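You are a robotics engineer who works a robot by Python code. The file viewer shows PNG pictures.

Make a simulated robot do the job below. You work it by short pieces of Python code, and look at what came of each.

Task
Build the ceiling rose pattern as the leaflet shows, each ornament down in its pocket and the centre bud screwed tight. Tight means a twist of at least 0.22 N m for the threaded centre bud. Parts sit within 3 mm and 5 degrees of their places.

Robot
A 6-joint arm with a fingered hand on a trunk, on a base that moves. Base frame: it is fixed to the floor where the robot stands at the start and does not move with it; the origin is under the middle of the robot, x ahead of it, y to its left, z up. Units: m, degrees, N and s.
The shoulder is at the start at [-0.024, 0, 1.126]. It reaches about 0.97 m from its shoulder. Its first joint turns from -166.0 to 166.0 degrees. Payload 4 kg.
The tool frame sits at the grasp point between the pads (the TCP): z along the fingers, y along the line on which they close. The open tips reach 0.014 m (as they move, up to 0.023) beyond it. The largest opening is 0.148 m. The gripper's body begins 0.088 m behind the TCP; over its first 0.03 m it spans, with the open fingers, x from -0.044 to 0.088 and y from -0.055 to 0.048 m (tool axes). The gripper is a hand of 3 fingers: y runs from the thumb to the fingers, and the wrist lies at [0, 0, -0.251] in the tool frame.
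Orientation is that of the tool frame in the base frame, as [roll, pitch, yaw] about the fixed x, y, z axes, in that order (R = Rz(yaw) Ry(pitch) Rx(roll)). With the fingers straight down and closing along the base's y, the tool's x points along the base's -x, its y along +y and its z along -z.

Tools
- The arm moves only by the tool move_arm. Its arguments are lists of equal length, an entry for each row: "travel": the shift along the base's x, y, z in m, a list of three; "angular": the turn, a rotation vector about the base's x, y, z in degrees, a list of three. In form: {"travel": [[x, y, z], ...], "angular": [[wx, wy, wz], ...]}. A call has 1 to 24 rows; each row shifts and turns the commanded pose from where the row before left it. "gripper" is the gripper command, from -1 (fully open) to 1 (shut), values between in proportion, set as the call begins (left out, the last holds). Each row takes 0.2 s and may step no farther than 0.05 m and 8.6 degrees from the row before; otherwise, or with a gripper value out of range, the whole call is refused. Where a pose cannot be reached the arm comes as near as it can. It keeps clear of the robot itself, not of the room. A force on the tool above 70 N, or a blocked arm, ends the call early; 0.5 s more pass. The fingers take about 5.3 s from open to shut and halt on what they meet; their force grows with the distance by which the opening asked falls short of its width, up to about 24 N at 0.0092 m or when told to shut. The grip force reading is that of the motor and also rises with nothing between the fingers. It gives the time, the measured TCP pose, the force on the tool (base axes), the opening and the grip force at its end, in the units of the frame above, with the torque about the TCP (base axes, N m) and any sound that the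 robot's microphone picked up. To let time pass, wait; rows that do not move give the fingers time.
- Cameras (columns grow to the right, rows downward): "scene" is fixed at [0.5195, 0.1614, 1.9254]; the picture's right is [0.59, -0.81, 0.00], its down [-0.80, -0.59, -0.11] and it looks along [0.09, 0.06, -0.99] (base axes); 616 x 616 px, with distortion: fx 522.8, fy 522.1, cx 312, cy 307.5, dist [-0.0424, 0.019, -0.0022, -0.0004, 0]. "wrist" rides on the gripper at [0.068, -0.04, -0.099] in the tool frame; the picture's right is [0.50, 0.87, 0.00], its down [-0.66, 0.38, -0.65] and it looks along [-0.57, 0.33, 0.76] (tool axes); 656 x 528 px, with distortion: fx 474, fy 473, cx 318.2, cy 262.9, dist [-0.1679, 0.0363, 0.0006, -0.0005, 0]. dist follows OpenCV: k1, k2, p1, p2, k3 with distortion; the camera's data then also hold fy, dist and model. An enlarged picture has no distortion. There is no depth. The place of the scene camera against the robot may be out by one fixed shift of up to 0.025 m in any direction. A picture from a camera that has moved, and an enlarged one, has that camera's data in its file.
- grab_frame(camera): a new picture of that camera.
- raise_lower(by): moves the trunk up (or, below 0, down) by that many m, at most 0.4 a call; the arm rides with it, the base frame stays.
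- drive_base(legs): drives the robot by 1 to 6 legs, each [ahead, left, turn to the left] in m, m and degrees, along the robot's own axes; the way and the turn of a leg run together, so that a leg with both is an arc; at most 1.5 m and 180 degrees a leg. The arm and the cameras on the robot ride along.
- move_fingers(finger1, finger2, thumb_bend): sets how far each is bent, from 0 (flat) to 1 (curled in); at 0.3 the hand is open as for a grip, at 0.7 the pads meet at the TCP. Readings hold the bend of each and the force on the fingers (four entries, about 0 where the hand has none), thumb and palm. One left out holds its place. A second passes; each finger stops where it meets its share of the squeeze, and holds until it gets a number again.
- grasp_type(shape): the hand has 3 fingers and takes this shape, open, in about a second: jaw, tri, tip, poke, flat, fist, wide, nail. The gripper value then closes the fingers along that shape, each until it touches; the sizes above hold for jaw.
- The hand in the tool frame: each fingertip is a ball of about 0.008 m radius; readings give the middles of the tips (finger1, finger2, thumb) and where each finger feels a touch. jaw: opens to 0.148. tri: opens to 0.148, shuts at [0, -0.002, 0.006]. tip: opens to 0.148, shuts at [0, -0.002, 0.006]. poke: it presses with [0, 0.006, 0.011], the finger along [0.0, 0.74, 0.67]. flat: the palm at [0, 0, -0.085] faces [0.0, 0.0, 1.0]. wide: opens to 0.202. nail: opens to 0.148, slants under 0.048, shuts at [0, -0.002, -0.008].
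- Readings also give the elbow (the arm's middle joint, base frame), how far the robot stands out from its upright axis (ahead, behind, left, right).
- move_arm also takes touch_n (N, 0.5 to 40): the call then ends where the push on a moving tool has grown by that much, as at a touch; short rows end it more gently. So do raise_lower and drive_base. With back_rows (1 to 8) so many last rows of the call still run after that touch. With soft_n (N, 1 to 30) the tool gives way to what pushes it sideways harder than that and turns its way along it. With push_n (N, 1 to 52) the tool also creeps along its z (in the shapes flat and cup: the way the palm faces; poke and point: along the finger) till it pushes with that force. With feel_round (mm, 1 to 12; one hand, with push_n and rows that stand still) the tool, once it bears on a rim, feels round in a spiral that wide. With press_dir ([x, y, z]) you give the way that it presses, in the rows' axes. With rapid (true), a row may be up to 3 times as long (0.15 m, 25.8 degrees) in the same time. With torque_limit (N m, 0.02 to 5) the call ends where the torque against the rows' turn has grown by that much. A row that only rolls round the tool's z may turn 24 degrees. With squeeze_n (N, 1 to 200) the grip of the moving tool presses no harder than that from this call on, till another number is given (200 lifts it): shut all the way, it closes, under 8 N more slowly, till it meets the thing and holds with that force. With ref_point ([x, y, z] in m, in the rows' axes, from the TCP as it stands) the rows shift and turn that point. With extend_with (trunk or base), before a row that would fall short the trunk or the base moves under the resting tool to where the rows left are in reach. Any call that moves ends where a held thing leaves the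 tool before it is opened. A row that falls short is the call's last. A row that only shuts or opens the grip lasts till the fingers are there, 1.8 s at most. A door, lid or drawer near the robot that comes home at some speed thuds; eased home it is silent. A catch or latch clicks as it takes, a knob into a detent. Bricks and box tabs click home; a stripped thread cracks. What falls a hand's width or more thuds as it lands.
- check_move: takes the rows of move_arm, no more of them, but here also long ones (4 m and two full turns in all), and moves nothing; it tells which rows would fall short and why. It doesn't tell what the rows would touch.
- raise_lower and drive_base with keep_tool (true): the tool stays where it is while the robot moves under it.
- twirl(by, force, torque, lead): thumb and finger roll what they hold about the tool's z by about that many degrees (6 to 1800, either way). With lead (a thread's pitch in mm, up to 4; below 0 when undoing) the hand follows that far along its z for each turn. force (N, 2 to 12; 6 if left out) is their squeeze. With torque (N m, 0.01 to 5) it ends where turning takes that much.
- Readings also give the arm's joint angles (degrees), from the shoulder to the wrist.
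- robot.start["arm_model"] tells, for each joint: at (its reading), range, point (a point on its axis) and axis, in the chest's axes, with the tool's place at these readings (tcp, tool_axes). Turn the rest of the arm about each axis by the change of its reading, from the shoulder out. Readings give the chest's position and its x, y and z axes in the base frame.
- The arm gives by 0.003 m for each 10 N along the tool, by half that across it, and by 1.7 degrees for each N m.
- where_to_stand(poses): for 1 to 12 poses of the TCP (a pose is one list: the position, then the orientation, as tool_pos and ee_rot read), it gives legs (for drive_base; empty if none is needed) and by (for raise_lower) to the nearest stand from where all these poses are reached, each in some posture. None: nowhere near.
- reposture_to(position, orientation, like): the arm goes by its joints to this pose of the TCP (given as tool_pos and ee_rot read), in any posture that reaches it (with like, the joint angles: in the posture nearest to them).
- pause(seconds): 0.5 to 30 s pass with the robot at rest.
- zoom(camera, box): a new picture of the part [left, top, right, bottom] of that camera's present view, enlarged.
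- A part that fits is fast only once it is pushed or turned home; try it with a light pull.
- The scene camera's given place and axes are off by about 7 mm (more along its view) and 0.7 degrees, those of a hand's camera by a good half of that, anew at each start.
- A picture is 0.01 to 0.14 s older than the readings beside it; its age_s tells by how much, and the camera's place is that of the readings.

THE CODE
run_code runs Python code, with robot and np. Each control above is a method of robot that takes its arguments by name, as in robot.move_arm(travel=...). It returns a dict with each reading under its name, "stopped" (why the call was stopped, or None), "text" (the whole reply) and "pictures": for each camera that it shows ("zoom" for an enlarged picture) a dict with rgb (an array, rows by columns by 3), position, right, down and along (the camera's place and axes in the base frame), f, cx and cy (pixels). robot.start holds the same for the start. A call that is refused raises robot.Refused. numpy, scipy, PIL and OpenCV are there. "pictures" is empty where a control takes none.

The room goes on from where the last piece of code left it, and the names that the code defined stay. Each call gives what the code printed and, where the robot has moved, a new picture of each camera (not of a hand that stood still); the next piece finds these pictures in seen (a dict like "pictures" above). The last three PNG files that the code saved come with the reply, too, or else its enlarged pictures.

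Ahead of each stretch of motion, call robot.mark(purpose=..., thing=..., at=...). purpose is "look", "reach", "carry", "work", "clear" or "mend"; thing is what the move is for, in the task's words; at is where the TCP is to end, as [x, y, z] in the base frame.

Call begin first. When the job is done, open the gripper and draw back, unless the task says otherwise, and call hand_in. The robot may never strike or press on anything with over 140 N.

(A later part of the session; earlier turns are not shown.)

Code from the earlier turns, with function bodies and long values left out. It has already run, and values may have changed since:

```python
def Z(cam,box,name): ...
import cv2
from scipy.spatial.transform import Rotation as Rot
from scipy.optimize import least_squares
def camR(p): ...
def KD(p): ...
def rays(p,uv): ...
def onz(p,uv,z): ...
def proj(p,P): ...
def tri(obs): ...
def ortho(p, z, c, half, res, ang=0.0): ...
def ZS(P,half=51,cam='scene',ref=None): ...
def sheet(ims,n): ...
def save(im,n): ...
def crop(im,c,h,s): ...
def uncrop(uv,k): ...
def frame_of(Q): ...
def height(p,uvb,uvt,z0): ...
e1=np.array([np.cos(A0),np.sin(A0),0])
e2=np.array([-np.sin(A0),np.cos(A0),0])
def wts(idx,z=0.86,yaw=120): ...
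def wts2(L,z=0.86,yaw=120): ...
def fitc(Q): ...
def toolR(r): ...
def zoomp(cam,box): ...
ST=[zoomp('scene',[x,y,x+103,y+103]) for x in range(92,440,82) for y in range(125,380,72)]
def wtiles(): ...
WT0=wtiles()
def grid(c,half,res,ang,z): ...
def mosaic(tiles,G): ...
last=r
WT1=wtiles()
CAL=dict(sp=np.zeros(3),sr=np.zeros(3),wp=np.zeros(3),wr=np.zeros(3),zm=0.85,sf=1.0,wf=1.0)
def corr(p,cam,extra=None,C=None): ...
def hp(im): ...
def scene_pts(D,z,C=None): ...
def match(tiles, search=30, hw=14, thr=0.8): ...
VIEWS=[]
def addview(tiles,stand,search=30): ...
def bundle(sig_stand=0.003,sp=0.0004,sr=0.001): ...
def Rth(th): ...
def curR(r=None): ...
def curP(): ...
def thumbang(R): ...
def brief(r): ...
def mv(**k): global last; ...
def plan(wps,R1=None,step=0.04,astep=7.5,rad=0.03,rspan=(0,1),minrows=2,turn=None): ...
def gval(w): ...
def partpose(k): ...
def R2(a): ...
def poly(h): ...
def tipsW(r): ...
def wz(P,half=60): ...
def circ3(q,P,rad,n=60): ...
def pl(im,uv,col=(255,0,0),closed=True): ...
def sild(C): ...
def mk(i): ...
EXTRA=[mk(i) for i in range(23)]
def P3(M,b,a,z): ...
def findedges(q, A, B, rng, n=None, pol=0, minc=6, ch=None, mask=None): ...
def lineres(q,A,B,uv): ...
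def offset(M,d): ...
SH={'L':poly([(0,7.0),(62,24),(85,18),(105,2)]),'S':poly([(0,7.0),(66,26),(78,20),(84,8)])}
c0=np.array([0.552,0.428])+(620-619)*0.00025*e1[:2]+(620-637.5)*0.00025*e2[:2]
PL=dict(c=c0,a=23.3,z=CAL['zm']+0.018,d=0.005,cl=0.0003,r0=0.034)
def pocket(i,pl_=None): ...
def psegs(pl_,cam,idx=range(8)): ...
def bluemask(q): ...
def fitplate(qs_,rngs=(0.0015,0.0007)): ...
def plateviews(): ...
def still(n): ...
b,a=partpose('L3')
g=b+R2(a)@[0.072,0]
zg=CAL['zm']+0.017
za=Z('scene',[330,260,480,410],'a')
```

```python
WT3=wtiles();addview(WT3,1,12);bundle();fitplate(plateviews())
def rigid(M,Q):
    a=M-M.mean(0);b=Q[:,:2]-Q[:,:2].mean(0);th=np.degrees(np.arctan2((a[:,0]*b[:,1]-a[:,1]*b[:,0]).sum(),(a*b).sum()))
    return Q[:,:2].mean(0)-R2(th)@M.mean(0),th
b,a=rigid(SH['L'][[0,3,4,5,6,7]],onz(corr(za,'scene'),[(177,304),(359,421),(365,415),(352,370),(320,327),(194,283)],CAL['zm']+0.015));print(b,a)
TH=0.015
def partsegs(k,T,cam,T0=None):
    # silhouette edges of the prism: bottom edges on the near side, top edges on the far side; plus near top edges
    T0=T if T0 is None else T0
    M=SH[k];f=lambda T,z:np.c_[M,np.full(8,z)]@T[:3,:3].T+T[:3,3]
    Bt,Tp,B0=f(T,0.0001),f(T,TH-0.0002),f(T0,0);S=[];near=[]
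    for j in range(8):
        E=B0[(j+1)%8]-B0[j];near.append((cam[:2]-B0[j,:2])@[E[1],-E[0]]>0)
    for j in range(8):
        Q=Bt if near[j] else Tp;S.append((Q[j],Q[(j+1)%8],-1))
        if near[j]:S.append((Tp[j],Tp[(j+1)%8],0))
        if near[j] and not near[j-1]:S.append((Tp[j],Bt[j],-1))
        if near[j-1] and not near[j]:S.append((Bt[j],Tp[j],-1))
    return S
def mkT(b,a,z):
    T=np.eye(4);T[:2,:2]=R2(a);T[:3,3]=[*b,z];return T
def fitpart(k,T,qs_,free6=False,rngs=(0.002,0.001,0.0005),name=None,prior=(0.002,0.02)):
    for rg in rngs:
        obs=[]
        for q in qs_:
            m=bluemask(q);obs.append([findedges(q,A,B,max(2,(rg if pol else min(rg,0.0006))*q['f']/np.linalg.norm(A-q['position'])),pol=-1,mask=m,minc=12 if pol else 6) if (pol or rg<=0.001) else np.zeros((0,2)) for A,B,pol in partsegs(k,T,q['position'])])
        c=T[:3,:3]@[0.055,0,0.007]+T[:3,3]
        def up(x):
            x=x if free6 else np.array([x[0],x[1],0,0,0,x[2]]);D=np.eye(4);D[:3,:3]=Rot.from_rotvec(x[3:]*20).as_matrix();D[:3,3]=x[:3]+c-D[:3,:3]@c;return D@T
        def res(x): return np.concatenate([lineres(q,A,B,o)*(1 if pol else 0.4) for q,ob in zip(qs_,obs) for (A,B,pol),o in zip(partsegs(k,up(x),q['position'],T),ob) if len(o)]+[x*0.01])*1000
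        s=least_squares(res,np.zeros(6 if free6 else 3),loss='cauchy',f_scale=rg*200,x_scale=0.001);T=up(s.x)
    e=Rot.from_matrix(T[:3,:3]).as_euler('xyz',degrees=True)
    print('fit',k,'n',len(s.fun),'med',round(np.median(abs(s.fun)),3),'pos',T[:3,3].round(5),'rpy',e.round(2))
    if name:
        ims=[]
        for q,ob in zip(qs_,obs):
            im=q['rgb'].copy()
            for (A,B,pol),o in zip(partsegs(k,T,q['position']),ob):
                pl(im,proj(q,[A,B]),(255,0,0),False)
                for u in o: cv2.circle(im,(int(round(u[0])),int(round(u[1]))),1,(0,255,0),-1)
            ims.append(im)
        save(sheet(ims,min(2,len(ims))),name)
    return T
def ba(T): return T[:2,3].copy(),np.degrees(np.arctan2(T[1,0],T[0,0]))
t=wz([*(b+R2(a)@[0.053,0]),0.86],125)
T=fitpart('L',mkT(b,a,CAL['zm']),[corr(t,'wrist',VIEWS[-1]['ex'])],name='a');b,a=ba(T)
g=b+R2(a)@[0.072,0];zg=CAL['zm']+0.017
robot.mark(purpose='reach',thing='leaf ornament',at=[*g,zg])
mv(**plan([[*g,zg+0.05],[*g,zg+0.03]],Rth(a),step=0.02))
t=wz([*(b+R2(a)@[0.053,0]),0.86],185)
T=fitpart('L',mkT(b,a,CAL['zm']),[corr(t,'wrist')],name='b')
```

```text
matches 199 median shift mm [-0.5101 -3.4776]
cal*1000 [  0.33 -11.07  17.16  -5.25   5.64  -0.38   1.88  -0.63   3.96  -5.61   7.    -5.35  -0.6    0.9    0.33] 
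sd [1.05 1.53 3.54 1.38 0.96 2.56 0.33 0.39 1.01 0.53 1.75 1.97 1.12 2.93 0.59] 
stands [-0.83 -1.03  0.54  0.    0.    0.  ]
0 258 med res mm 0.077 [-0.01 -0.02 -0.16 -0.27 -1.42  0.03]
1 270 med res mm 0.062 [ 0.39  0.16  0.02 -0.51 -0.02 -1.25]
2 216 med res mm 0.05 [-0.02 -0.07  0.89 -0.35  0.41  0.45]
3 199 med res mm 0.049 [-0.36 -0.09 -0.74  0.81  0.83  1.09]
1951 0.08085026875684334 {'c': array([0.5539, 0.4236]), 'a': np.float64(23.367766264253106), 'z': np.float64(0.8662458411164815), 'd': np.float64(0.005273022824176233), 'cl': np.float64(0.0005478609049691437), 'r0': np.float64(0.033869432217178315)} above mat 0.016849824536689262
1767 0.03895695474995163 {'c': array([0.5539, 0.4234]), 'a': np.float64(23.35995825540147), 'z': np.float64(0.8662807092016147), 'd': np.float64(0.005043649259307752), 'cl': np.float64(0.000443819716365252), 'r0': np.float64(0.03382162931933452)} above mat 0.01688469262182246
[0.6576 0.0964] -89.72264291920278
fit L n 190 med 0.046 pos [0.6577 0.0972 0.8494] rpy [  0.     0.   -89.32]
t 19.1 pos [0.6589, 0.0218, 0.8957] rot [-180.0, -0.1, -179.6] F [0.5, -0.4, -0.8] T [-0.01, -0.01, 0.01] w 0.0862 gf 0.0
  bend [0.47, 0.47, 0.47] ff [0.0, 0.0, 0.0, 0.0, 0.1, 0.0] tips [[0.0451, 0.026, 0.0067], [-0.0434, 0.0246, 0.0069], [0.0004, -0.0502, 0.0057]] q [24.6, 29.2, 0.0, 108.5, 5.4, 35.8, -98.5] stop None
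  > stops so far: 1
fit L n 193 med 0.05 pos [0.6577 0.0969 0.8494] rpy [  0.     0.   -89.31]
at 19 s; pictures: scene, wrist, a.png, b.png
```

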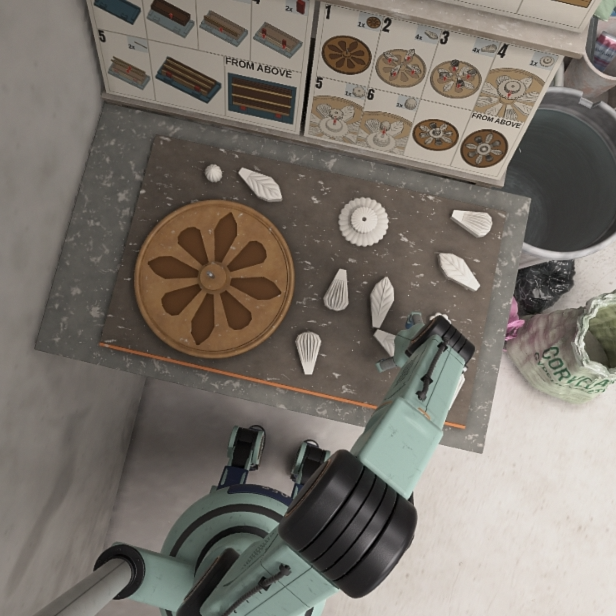

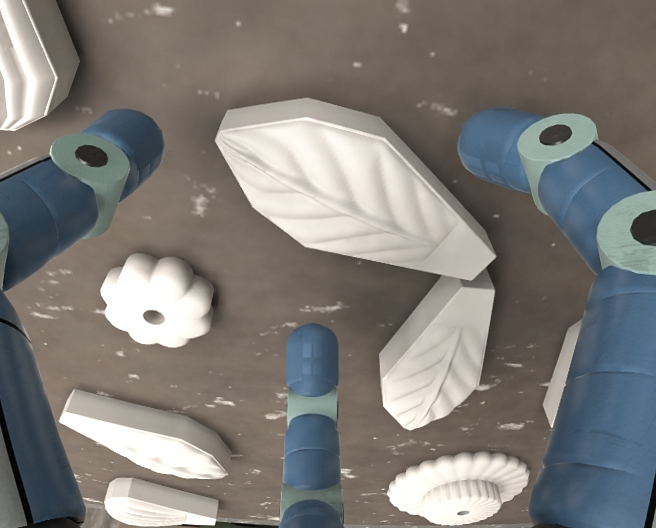

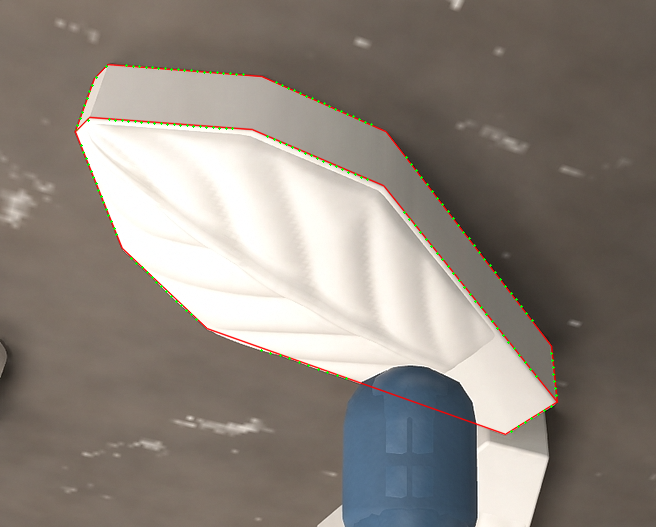

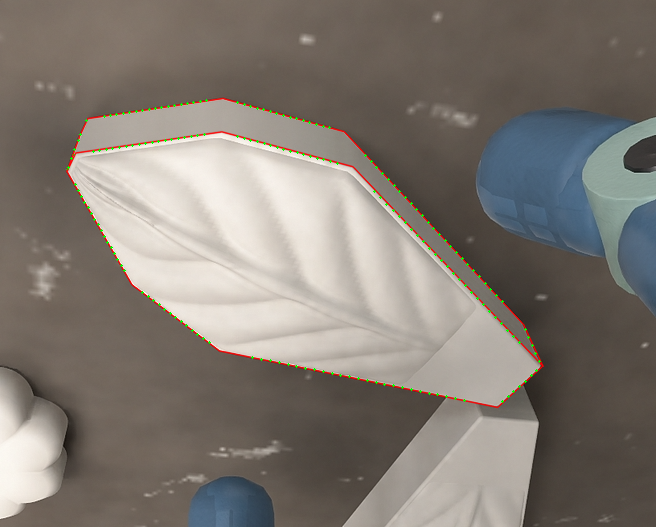

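```python
print(last['robot x, y, heading'],last['chest position'])
b,a=ba(T);g=b+R2(a)@[0.072,0];print(g,a)
r=mv(**plan([[*g,zg+0.015],[*g,zg]],Rth(a),step=0.006),touch_n=4)
if r['stopped'] is None and max(r['finger forces'])<1:
    t=wz([*(b+R2(a)@[0.053,0]),0.86],225)
    T=fitpart('L',mkT(b,a,CAL['zm']),[corr(t,'wrist')],free6=True,name='b')
    print('TCP in part',T[:3,:3].T@(curP()-T[:3,3]),thumbang(curR())-ba(T)[1])
```

```text
[0.2025, 0.06, 20.6] [0.1511, 0.0431, 1.1296]
[0.6586 0.0249] -89.30568590055681
t 21.2 pos [0.6591, 0.0251, 0.8665] rot [179.8, -0.2, -179.1] F [0.3, -0.1, 0.6] T [-0.01, -0.03, 0.04] w 0.0862 gf 0.1
  bend [0.47, 0.47, 0.47] ff [0.2, 0.5, 0.0, 0.1, 0.1, 0.0] tips [[0.0433, 0.0251, 0.006], [-0.0434, 0.0246, 0.0069], [0.0004, -0.0502, 0.0057]] q [24.1, 32.4, 0.0, 108.9, 5.9, 32.1, -99.1] stop stopped in row 7: the force on the tool changed by as much as was asked; the commanded pose now lies on the row's line, as far along as the tool got
  > touch: [-, [-0.0459, 0.0256, 0.0155], -]
  > stops so far: 1
  > stopped in row 7: the force on the tool changed by as much as was asked; the commanded pose now lies on the row's line, as far along as the tool got
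at 21 s; pictures: scene, wrist
```

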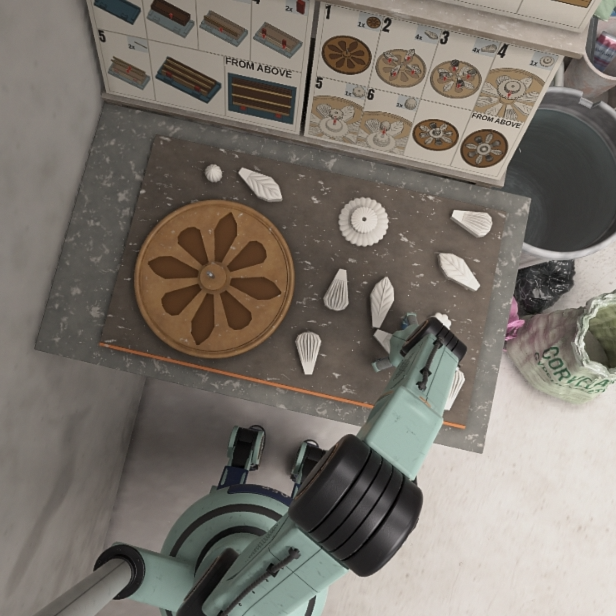

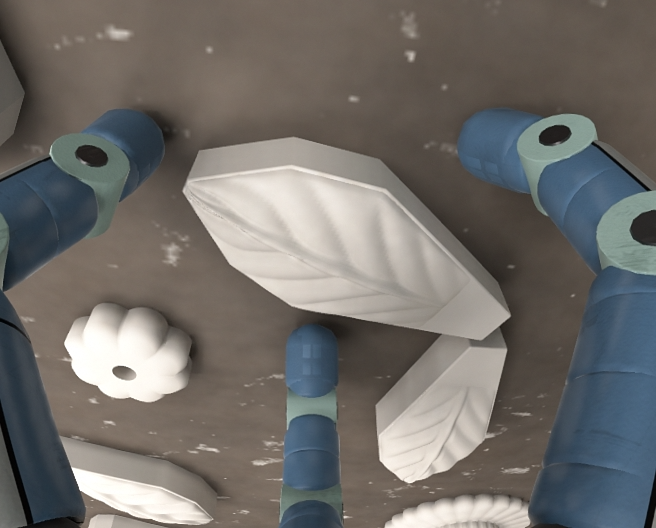

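```python
t=wz([*(b+R2(a)@[0.053,0]),0.86],225)
T=fitpart('L',mkT(b,a,CAL['zm']),[corr(t,'wrist')],free6=True,name='b')
print('TCP in part',T[:3,:3].T@(curP()-T[:3,3]),thumbang(curR())-ba(T)[1])
def wtiles4(): return [zoomp('wrist',[x,y,x+350,y+282]) for x in (0,306) for y in (0,246)]
WT4=wtiles4();addview(WT4,1,12);r4=last
bundle(sp=0.0005,sr=0.0015)
```

```text
fit L n 191 med 0.019 pos [0.6585 0.0966 0.8496] rpy [ -0.25  -0.37 -89.58]
TCP in part [ 0.0716 -0.      0.0164] 0.4749730200957032
matches 66 median shift mm [ 0.9714 -0.3642]
cal*1000 [  0.24 -11.17  16.63  -5.08   6.06   0.66   1.95  -0.64   3.74  -5.82   6.35  -4.51  -0.54   0.91   0.27] 
sd [1.08 1.55 3.56 1.37 0.96 2.63 0.33 0.39 1.   0.69 1.82 2.04 1.09 2.93 0.58] 
stands [-0.73 -0.91  0.46  0.    0.    0.  ]
0 258 med res mm 0.077 [-0.02 -0.03 -0.1  -0.47 -1.32  0.07]
1 270 med res mm 0.063 [ 0.69  0.21  0.08 -0.78 -0.01 -1.29]
2 216 med res mm 0.05 [ 0.21 -0.17  0.91 -0.61  0.52  0.41]
3 199 med res mm 0.049 [-0.13 -0.2  -0.75  0.59  0.92  1.06]
4 66 med res mm 0.049 [-0.76  0.18 -0.12  0.75 -0.66  0.22]
at 21 s; pictures: b.png
```

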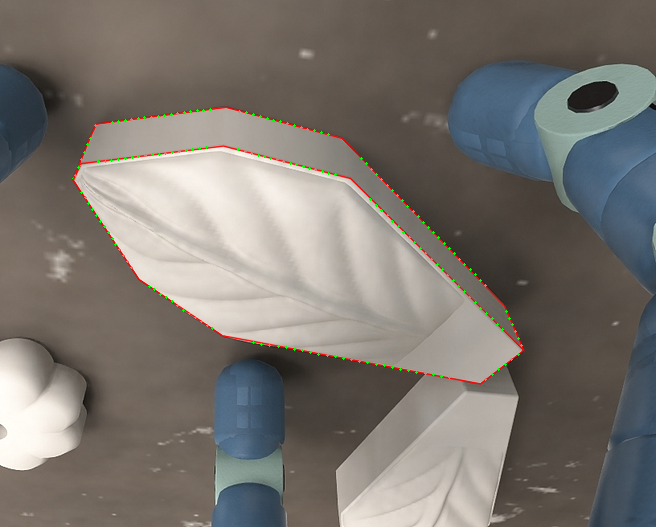

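```python
EXTRA.append(lambda C:(C['zm']-0.8512)/0.0008)
bundle(sp=0.0005,sr=0.0015);fitplate(plateviews())
r=mv(travel=[[0,0,0.0028]]+[[0,0,0]]*5,angular=[[0,0,0]]*6,gripper=1,squeeze_n=10)
t=wz([*(b+R2(a)@[0.053,0]),0.86],225)
T=fitpart('L',mkT(b,a,CAL['zm']),[corr(t,'wrist')],free6=True,name='b')
print('TCP in part',T[:3,:3].T@(curP()-T[:3,3]),thumbang(curR())-ba(T)[1])
```

```text
cal*1000 [  0.43 -10.8   16.5   -5.17   6.01   0.5    1.95  -0.36   2.87  -5.77   6.47  -4.63   0.58   0.89   0.31] 
sd [1.07 1.53 3.55 1.37 0.96 2.62 0.34 0.32 0.7  0.69 1.81 2.03 0.64 2.93 0.58] 
stands [-0.45 -0.93  0.5   0.    0.    0.  ]
0 258 med res mm 0.076 [-0.01 -0.03 -0.16 -0.45 -1.35  0.03]
1 270 med res mm 0.063 [ 0.69  0.17  0.02 -0.75 -0.02 -1.29]
2 216 med res mm 0.05 [ 0.21 -0.12  1.01 -0.58  0.49  0.42]
3 199 med res mm 0.049 [-0.12 -0.16 -0.64  0.63  0.88  1.07]
4 66 med res mm 0.049 [-0.77  0.13  0.03  0.79 -0.72  0.23]
1916 0.07632350739933995 {'c': array([0.5542, 0.4229]), 'a': np.float64(23.318502817578178), 'z': np.float64(0.8674246595414516), 'd': np.float64(0.0052427720361189), 'cl': np.float64(0.0005237434979791091), 'r0': np.float64(0.03381488828153242)} above mat 0.016844829669186767
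1762 0.03686413004967159 {'c': array([0.5541, 0.4228]), 'a': np.float64(23.308374689756125), 'z': np.float64(0.8674603134959631), 'd': np.float64(0.005034039466877653), 'cl': np.float64(0.0004243299882914937), 'r0': np.float64(0.033769557564155846)} above mat 0.016880483623698206
t 22.9 pos [0.6583, 0.0262, 0.8705] rot [179.9, -0.2, -179.1] F [0.1, -0.8, 0.5] T [-0.03, 0.0, 0.0] w 0.0536 gf 10.0
  bend [0.55, 0.56, 0.55] ff [2.2, 2.6, 0.1, 0.1, 2.6, 0.0] tips [[0.0314, 0.017, 0.0062], [-0.0292, 0.0166, 0.0055], [-0.0006, -0.0337, 0.0066]] q [24.1, 32.1, 0.0, 108.9, 5.8, 32.5, -99.0] stop None
  > mean force: [0.09, -0.13, 0.04]
  > touch: [[0.0253, 0.015, 0.0059], [-0.024, 0.0157, 0.0059], [-0.0002, -0.0282, 0.0057]]
  > stops so far: 1
fit L n 78 med 0.014 pos [0.6602 0.1006 0.8505] rpy [ 17.44   5.94 -87.23]
TCP in part [0.0717 0.003  0.0279] -1.8703471653834214
at 23 s; pictures: scene, wrist, b.png
```

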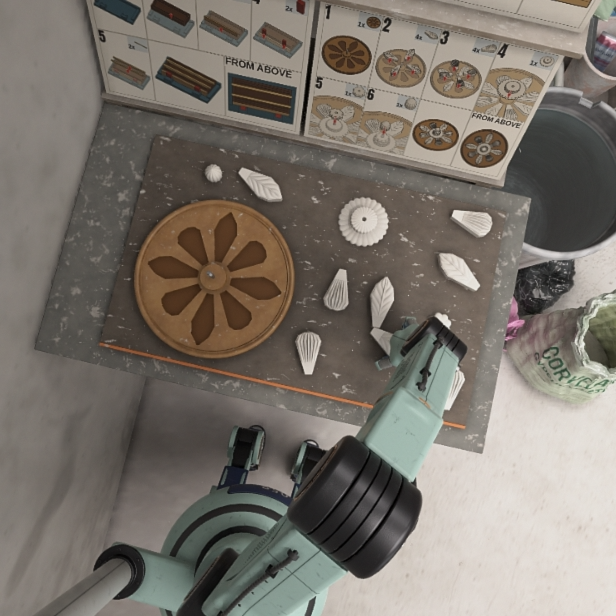

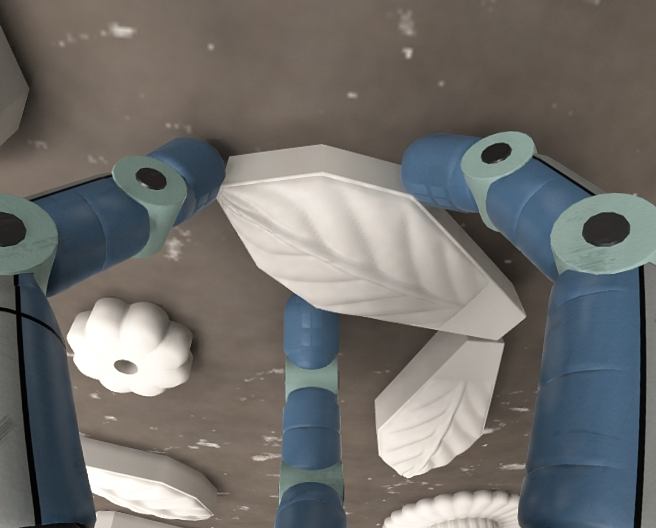

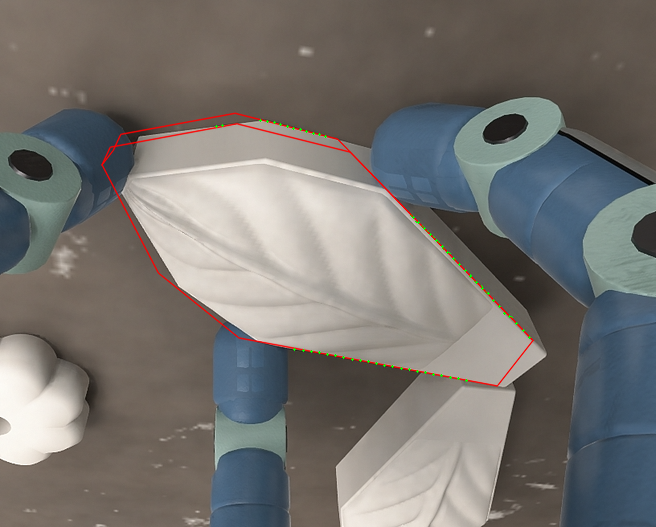

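```python
T=fitpart('L',mkT(b-R2(a)@[0.005,0],a,CAL['zm']),[corr(t,'wrist')],rngs=(0.003,0.002,0.001))
T=fitpart('L',T,[corr(t,'wrist')],free6=True,rngs=(0.001,0.0005),name='b')
print('TCP in part',T[:3,:3].T@(curP()-T[:3,3]),thumbang(curR())-ba(T)[1])
print('tips in part',(tipsW(last)-T[:3,3])@T[:3,:3])
```

```text
fit L n 156 med 0.067 pos [0.6566 0.1038 0.8506] rpy [  0.    0.  -89.8]
fit L n 160 med 0.024 pos [0.6569 0.1038 0.8492] rpy [ -0.39  -0.47 -89.76]
TCP in part [0.0778 0.001  0.0206] 0.6579887727133809
tips in part [[ 0.0611 -0.0306  0.0145]
 [ 0.0608  0.03    0.0154]
 [ 0.1114  0.002   0.0137]]
at 23 s; pictures: b.png
```

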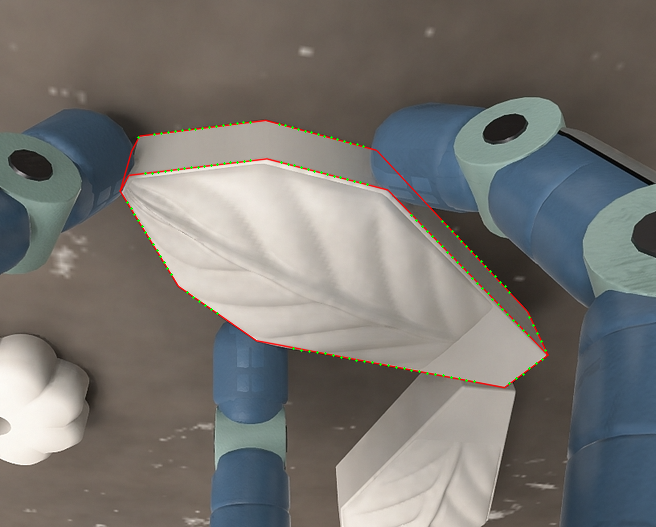

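```python
def toolT(r=None):
    r=r or last;T=np.eye(4);T[:3,:3]=toolR(r);T[:3,3]=r['tool_pos'];return T
inv=np.linalg.inv
def pocketT(i,h=0.0):
    b,a,k=pocket(i);return mkT(b,a,PL['z']+h)
PL['r0']=0.034;PL['cl']=0.0005
HP=inv(toolT())@T
def carry(i,h=0.006,lift=0.048,via=()):
    G=pocketT(i,h)@inv(HP);p=curP();zt=CAL['zm']+0.02+lift
    R1=Rth(thumbang(Rot.from_matrix(G[:3,:3])))
    robot.mark(purpose='carry',thing=('leaf','shell')[i%2]+' ornament',at=(G[:3,3]-[0,0,h+0.004]).tolist())
    return mv(**plan([[p[0],p[1],zt],*via,[G[0,3],G[1,3],zt],G[:3,3]],R1,rad=0.02,step=0.035,rspan=(0.12,0.88)))
r=carry(6)
```

```text
t 25.9 pos [0.5985, 0.3202, 0.8953] rot [-179.9, -0.1, -156.1] F [0.3, 1.1, -0.5] T [0.01, -0.01, 0.0] w 0.047 gf 9.9
  bend [0.57, 0.58, 0.59] ff [8.1, 8.8, 0.0, 0.1, 2.0, 0.1] tips [[0.029, 0.0134, 0.0051], [-0.028, 0.0127, 0.0049], [-0.0005, -0.0243, 0.003]] q [-12.0, 30.2, 0.0, 105.3, -2.9, 37.1, -78.8] stop None
  > touch: [[0.0236, 0.0136, 0.006], [-0.0223, 0.0132, 0.0049], [-0.0035, -0.0186, 0.0041]]
  > stops so far: 1
at 26 s; pictures: scene, wrist
```

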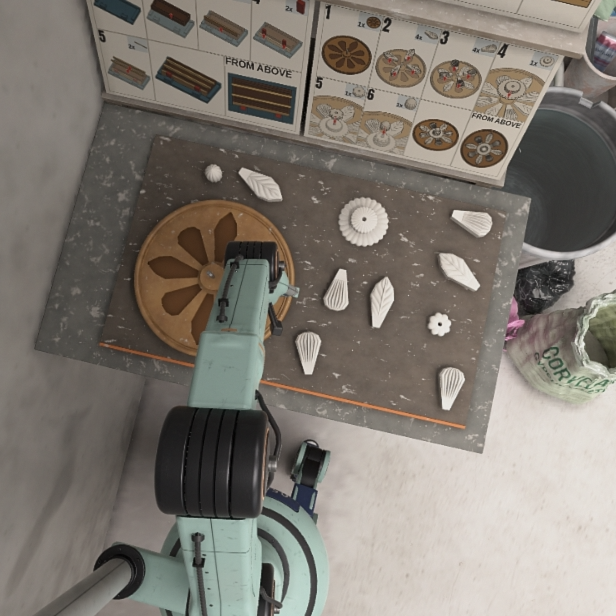

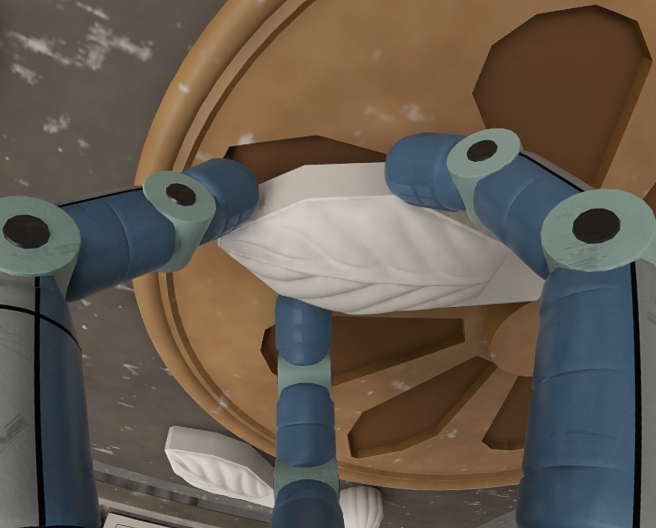

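```python
t=zoomp('wrist',[190,90,570,396]);save(cv2.resize(t['rgb'],None,fx=2,fy=2,interpolation=cv2.INTER_CUBIC),'a')
```

```text
at 26 s; pictures: a.png
```

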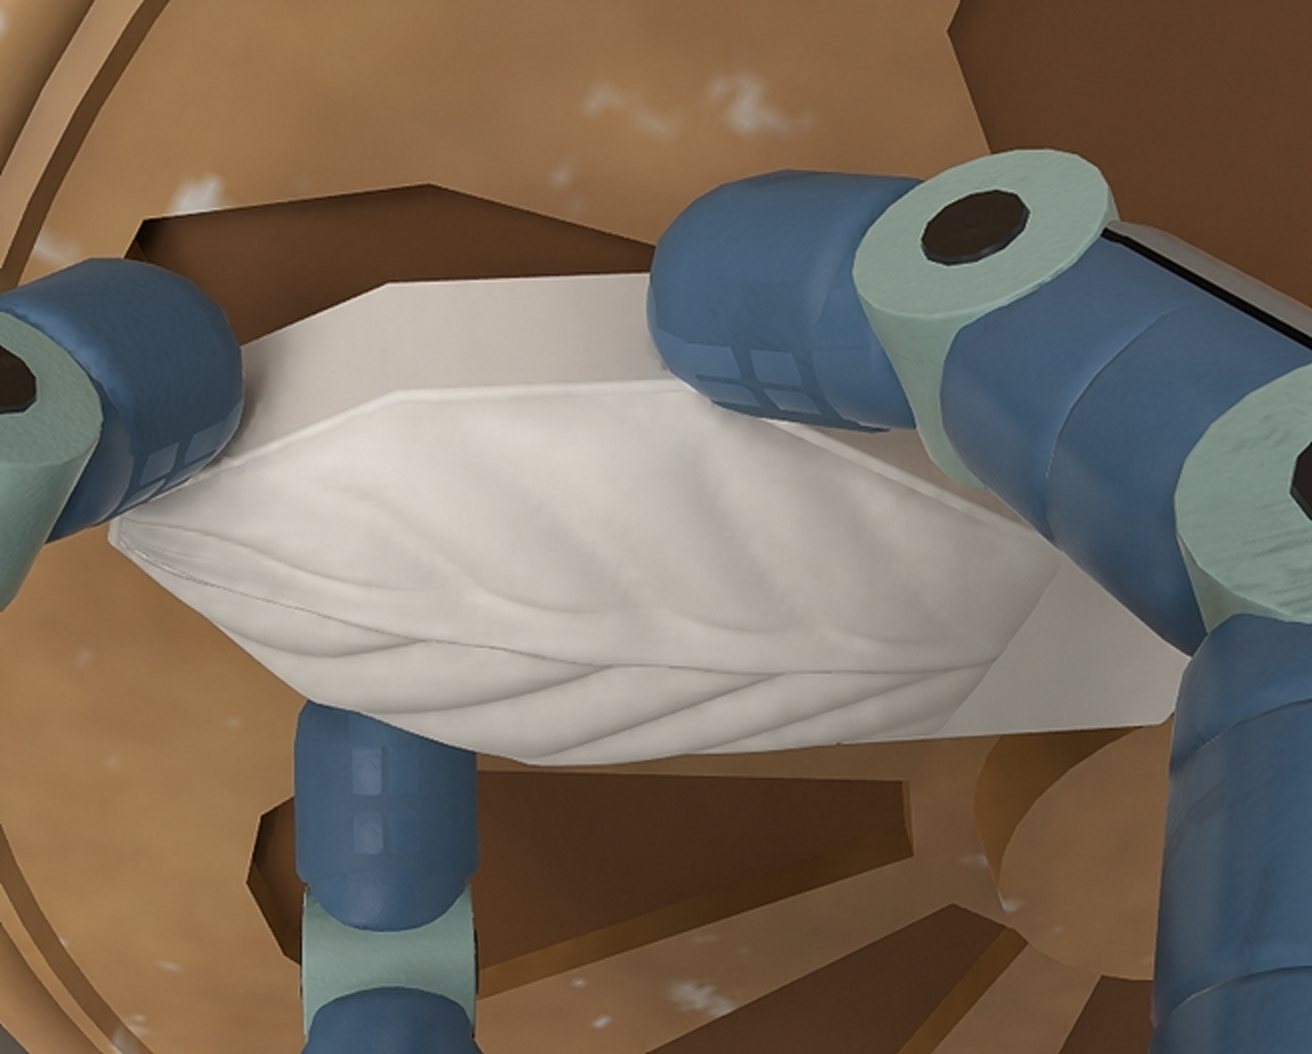

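```python
def pnp(k,q,items,T0):
    M=np.array([[*SH[k][j],z] for j,z,_ in items]);uv=np.array([u for _,_,u in items],float)
    def up(x):
        T=T0.copy();T[:3,:3]=Rot.from_rotvec(x[3:]).as_matrix()@T0[:3,:3];T[:3,3]+=x[:3];return T
    s=least_squares(lambda x:(proj(q,M@up(x)[:3,:3].T+up(x)[:3,3])-uv).ravel(),np.zeros(6),x_scale=0.01);print('pnp px',abs(s.fun).max());return up(s.x)
def whitemask(q):
    im=q['rgb'].astype(np.float32);m=((im[...,2]>0.72*im[...,0])).astype(np.uint8)
    return cv2.dilate(cv2.morphologyEx(m,cv2.MORPH_OPEN,np.ones((5,5))),np.ones((7,7)))>0
def locate(tiles,idx=range(8),rngs=(0.0025,0.001,0.0005),name=None):
    ex=np.zeros(6);masks=[whitemask(t)|bluemask(t) for t in tiles]
    for rg in rngs:
        Q=[corr(t,'wrist',ex) for t in tiles];S=psegs(PL,Q[0]['position'],idx)
        obs=[[findedges(q,A,B,max(2,rg*q['f']/np.linalg.norm(A-q['position'])),pol=1,mask=m,minc=5) if (not w or rg<0.002) and min((A-q['position'])@q['along'],(B-q['position'])@q['along'])>0.03 else [] for A,B,w in S] for q,m in zip(Q,masks)]
        def res(x):
            Q=[corr(t,'wrist',x) for t in tiles]
            return np.concatenate([lineres(q,A,B,o)*1000*(0.5 if w else 1) for q,ob in zip(Q,obs) for (A,B,w),o in zip(S,ob) if len(o)]+[x[:3]*50,x[3:]*25])
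        s=least_squares(res,ex,loss='cauchy',f_scale=rg*200,x_scale=0.001);ex=s.x
    print('locate n',len(s.fun),'med',round(np.median(abs(s.fun)),3),(ex*1000).round(2))
    if name:
        ims=[]
        for t,ob in zip(tiles,obs):
            q=corr(t,'wrist',ex);im=q['rgb'].copy()
            for (A,B,w),o in zip(S,ob):
                pl(im,proj(q,[A,B]),(255,0,0),False)
                for u in o: cv2.circle(im,(int(round(u[0])),int(round(u[1]))),1,(0,255,0),-1)
            ims.append(im)
        save(sheet(ims,2),name)
    return ex
h2=lambda u:(np.array(u)+0.5)/2-0.5
TT=wtiles4();ex=locate(TT,name='a')
q=corr(t,'wrist',ex)
T=pnp('L',q,[(2,0,h2((388,283))),(2,TH,h2((394,391))),(4,TH,h2((109,541))),(5,TH,h2((311,701))),(6,TH,h2((528,764))),(7,TH,h2((1163,724)))],toolT()@HP)
T=fitpart('L',T,[q],free6=True,rngs=(0.001,0.0005),name='b')
print('TCP in part',T[:3,:3].T@(curP()+ex[:3]-T[:3,3]),thumbang(curR())-ba(T)[1])
print('tips in part',(tipsW(last)+ex[:3]-T[:3,3])@T[:3,:3])
print('bottom corners over plate',((np.c_[SH['L'],np.zeros(8)]@T[:3,:3].T+T[:3,3])[:,2]-PL['z'])*1000)
```

```text
locate n 264 med 0.008 [-1.4  -0.74  0.17 -2.12  0.26  1.49]
pnp px 1.5684076585539515
fit L n 107 med 0.021 pos [0.5488 0.3831 0.8712] rpy [ -2.68  -5.46 -50.67]
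TCP in part [ 0.0818 -0.0037  0.0164] -15.431853280473469
tips in part [[ 0.0608 -0.0279  0.0122]
 [ 0.0766  0.0268  0.0133]
 [ 0.105  -0.0095  0.0109]]
bottom corners over plate [ 4.0781 10.7734 12.684  13.8432 13.6569 11.0074  8.5379  3.426 ]
at 26 s; pictures: a.png, b.png
```

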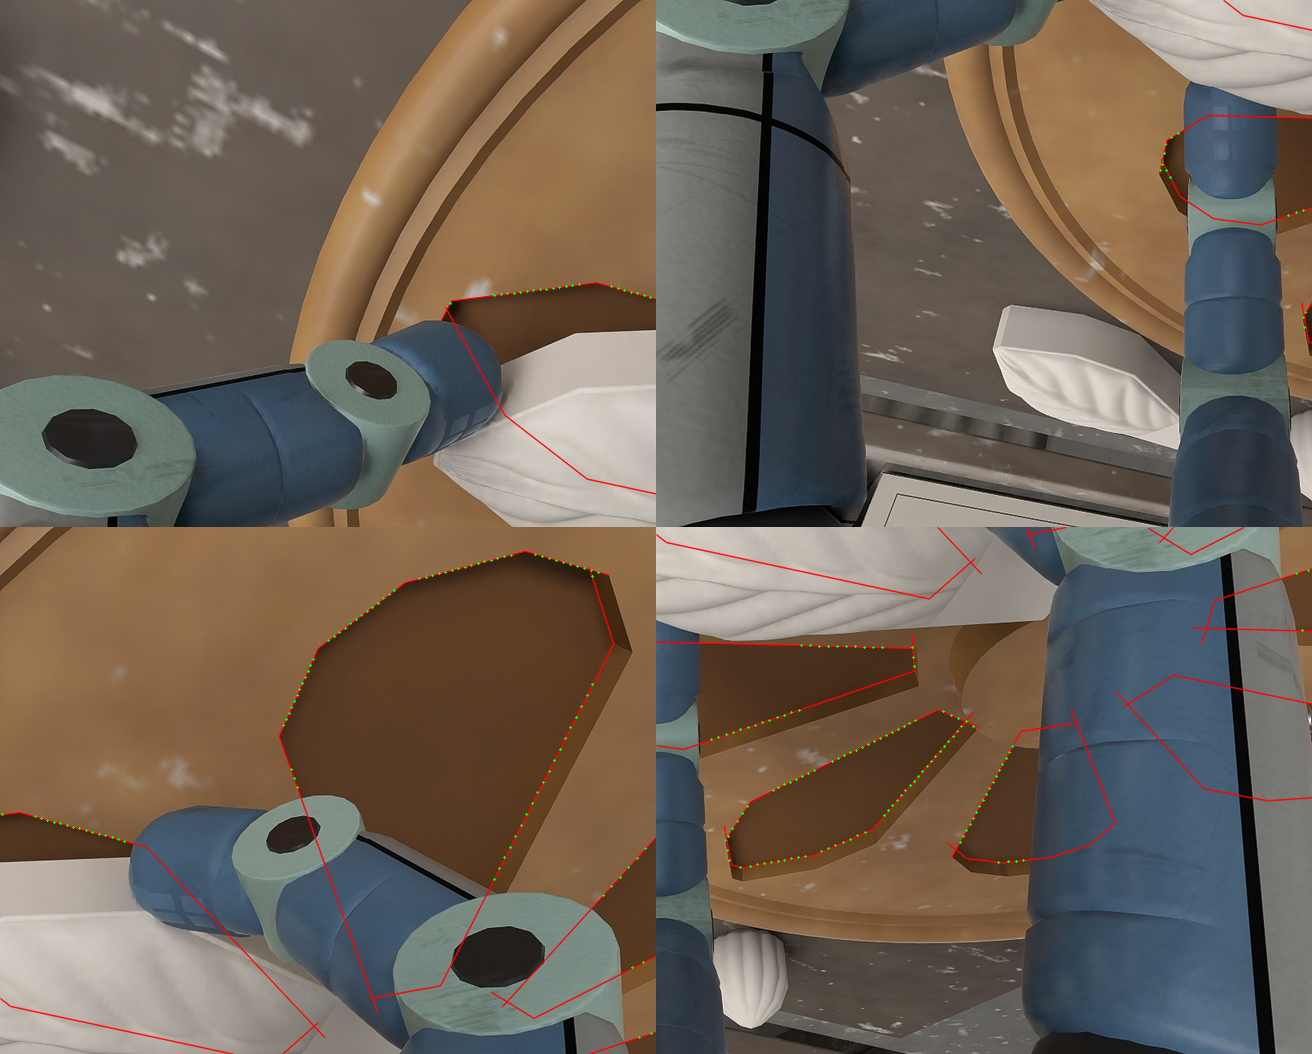

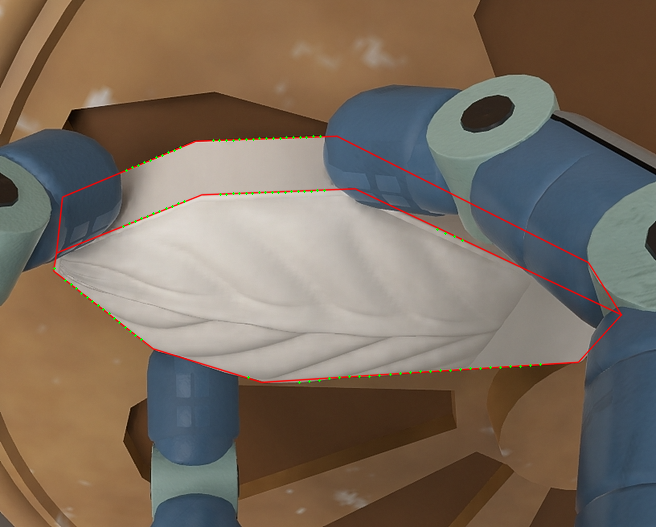

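```python
def trueTool(ex,t):
    Tt=toolT();Rx=Rot.from_rotvec(ex[3:]).as_matrix();c=corr(t,'wrist')['position']
    Tt[:3,3]=c+ex[:3]+Rx@(Tt[:3,3]-c);Tt[:3,:3]=Rx@Tt[:3,:3];return Tt
TOOL=trueTool(ex,t);HP=inv(TOOL)@T
def partzoom(k,T):
    ref=corr(robot.grab_frame(camera='wrist')['pictures']['wrist'],'wrist')
    uv=proj(ref,np.r_[np.c_[SH[k],np.zeros(8)],np.c_[SH[k],np.full(8,TH)]]@T[:3,:3].T+T[:3,3])
    c=(uv.max(0)+uv.min(0))/2;w=min(max(np.ptp(uv[:,0])+50,(np.ptp(uv[:,1])+50)*656/528),640);h=w*528/656
    x=np.clip(c[0]-w/2,0,656-w);y=np.clip(c[1]-h/2,0,528-h);return zoomp('wrist',[x,y,x+w,y+h])
def report(i):
    k='LS'[i%2];E=inv(pocketT(i))@T;C=np.c_[SH[k],np.zeros(8)];D=(C@E[:3,:3].T+E[:3,3]-C)*1000
    print('vs pocket: base',((D[0]+D[7])/2).round(2),'tip',((D[3]+D[4])/2).round(2),'rpy',Rot.from_matrix(E[:3,:3]).as_euler('xyz',degrees=True).round(2),'zmin',D[:,2].min().round(2))
def measure(i,rngs=(0.0015,0.001,0.0005),T0=None):
    global T,TOOL,HP,ex,TT,t
    k='LS'[i%2];TT=wtiles4();ex=locate(TT,[j for j in range(8) if j not in FILLED],name='a')
    TOOL=trueTool(ex,TT[0]);T0=TOOL@HP if T0 is None else T0;t=partzoom(k,T0)
    T=fitpart(k,T0,[corr(t,'wrist',ex)],free6=True,rngs=rngs,name='b')
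    H=inv(TOOL)@T;d=inv(HP)@H;HP=H
    print('in-hand change mm',((d@[0.06,0,0,1]-[0.06,0,0,1])[:3]*1000).round(2),Rot.from_matrix(d[:3,:3]).as_rotvec(degrees=True).round(2));report(i)
FILLED=[]
def delta(G,n=3):
    D=G@inv(T);p=TOOL[:3,3];tr=D[:3,:3]@p+D[:3,3]-p;rv=Rot.from_matrix(D[:3,:3]).as_rotvec(degrees=True)
    print('delta mm',(tr*1000).round(2),'deg',rv.round(2));return dict(travel=[(tr/n).tolist()]*n,angular=[(rv/n).tolist()]*n)
mv(**delta(pocketT(6,0.004),6));measure(6)
```

```text
delta mm [-0.59 -4.47 -7.63] deg [  6.08   0.55 -15.88]
t 27.6 pos [0.5988, 0.3168, 0.8881] rot [174.0, 1.0, -172.0] F [-0.1, -0.3, -0.8] T [-0.02, 0.03, 0.01] w 0.0461 gf 10.1
  bend [0.57, 0.58, 0.59] ff [8.9, 9.8, 0.0, 0.1, 1.7, 0.1] tips [[0.029, 0.0134, 0.0051], [-0.028, 0.0127, 0.0049], [0.0009, -0.0244, 0.0042]] q [-8.9, 29.6, 0.0, 108.7, 7.7, 31.3, -75.0] stop None
  > touch: [[0.0239, 0.0142, 0.0047], [-0.022, 0.013, 0.0049], [-0.0037, -0.0198, 0.0038]]
  > stops so far: 1
locate n 180 med 0.01 [-2.89 -1.02 -0.18  1.08 -0.01 -1.96]
fit L n 100 med 0.024 pos [0.5686 0.3924 0.8722] rpy [  0.11   0.79 -66.68]
in-hand change mm [ 0.62  1.14 -0.52] [0.01 0.51 0.17]
vs pocket: base [-0.41  1.24  4.71] tip [-0.42  1.27  3.26] rpy [0.11 0.79 0.02] zmin 3.26
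at 28 s; pictures: scene, wrist, a.png, b.png
```

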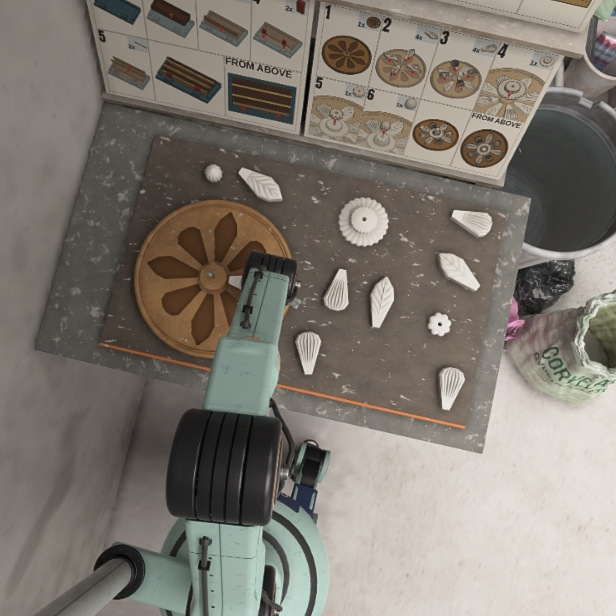

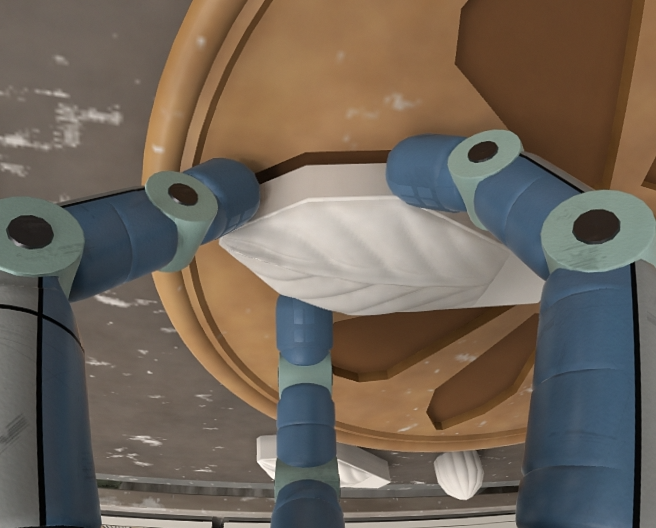

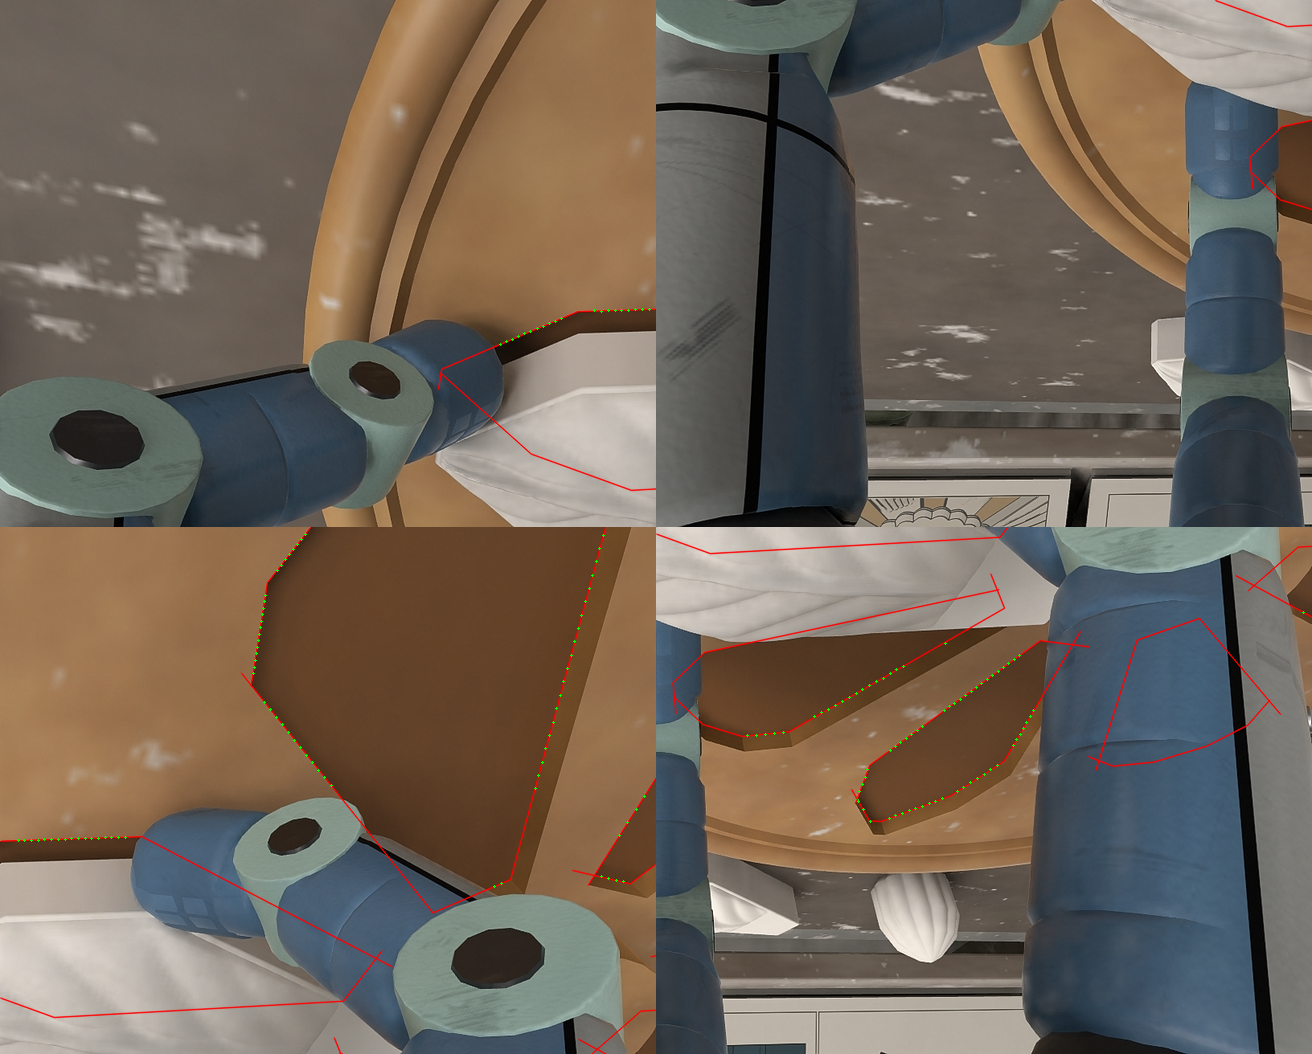

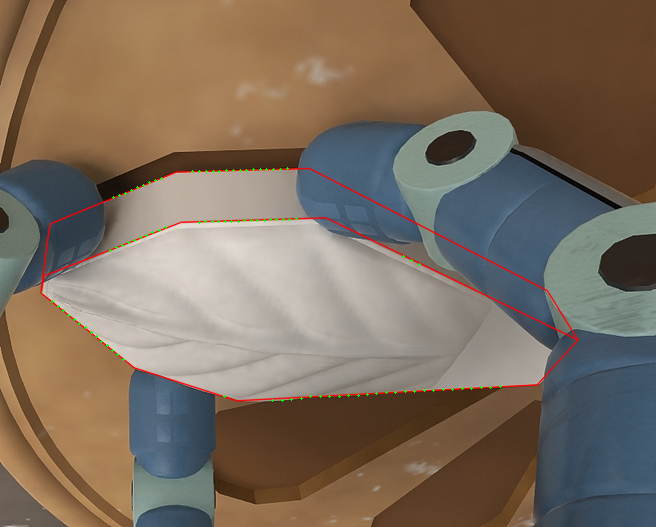

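```python
def locate_scene(tiles,idx=range(8),ex0=None,free=3):
    ex=np.zeros(6) if ex0 is None else ex0.copy();masks=[whitemask(t)|bluemask(t) for t in tiles]
    for rg in (0.0012,0.0007):
        Q=[corr(t,'scene',ex) for t in tiles];S=psegs(PL,Q[0]['position'],idx)
        obs=[[findedges(q,A,B,max(2,rg*q['f']/1.07),pol=1,mask=m,minc=5) for A,B,w in S] for q,m in zip(Q,masks)]
        def res(x):
            Q=[corr(t,'scene',np.r_[x,ex[free:]]) for t in tiles]
            return np.concatenate([lineres(q,A,B,o)*1000 for q,ob in zip(Q,obs) for (A,B,w),o in zip(S,ob) if len(o)])
        s=least_squares(res,ex[:free],loss='cauchy',f_scale=0.15,x_scale=0.001);ex[:free]=s.x
    print('scene locate n',len(s.fun),'med',round(np.median(abs(s.fun)),3),(ex*1000).round(2));return ex
SEX=locate_scene(ST[:12])
ts=ZS(T[:3,:3]@[0.04,0,0.01]+T[:3,3])
T=fitpart('L',T,[corr(t,'wrist',ex),corr(ts,'scene',SEX)],free6=True,rngs=(0.002,0.001,0.0007),name='b');report(6)
im=ortho(corr(ts,'scene',SEX),T[2,3]+TH,T[:3,:3]@[0.02,0,0]+T[:3,3],0.04,0.0001,pocket(6)[1]);save(im,'a')
```

```text
scene locate n 957 med 0.053 [-0.08 -0.69  2.81  0.    0.    0.  ]
fit L n 130 med 0.033 pos [0.5681 0.3922 0.8726] rpy [ -0.07   1.25 -66.19]
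vs pocket: base [-0.38  0.71  5.15] tip [-0.41  1.64  2.87] rpy [-0.07  1.25  0.51] zmin 2.86
at 28 s; pictures: b.png, a.png
```

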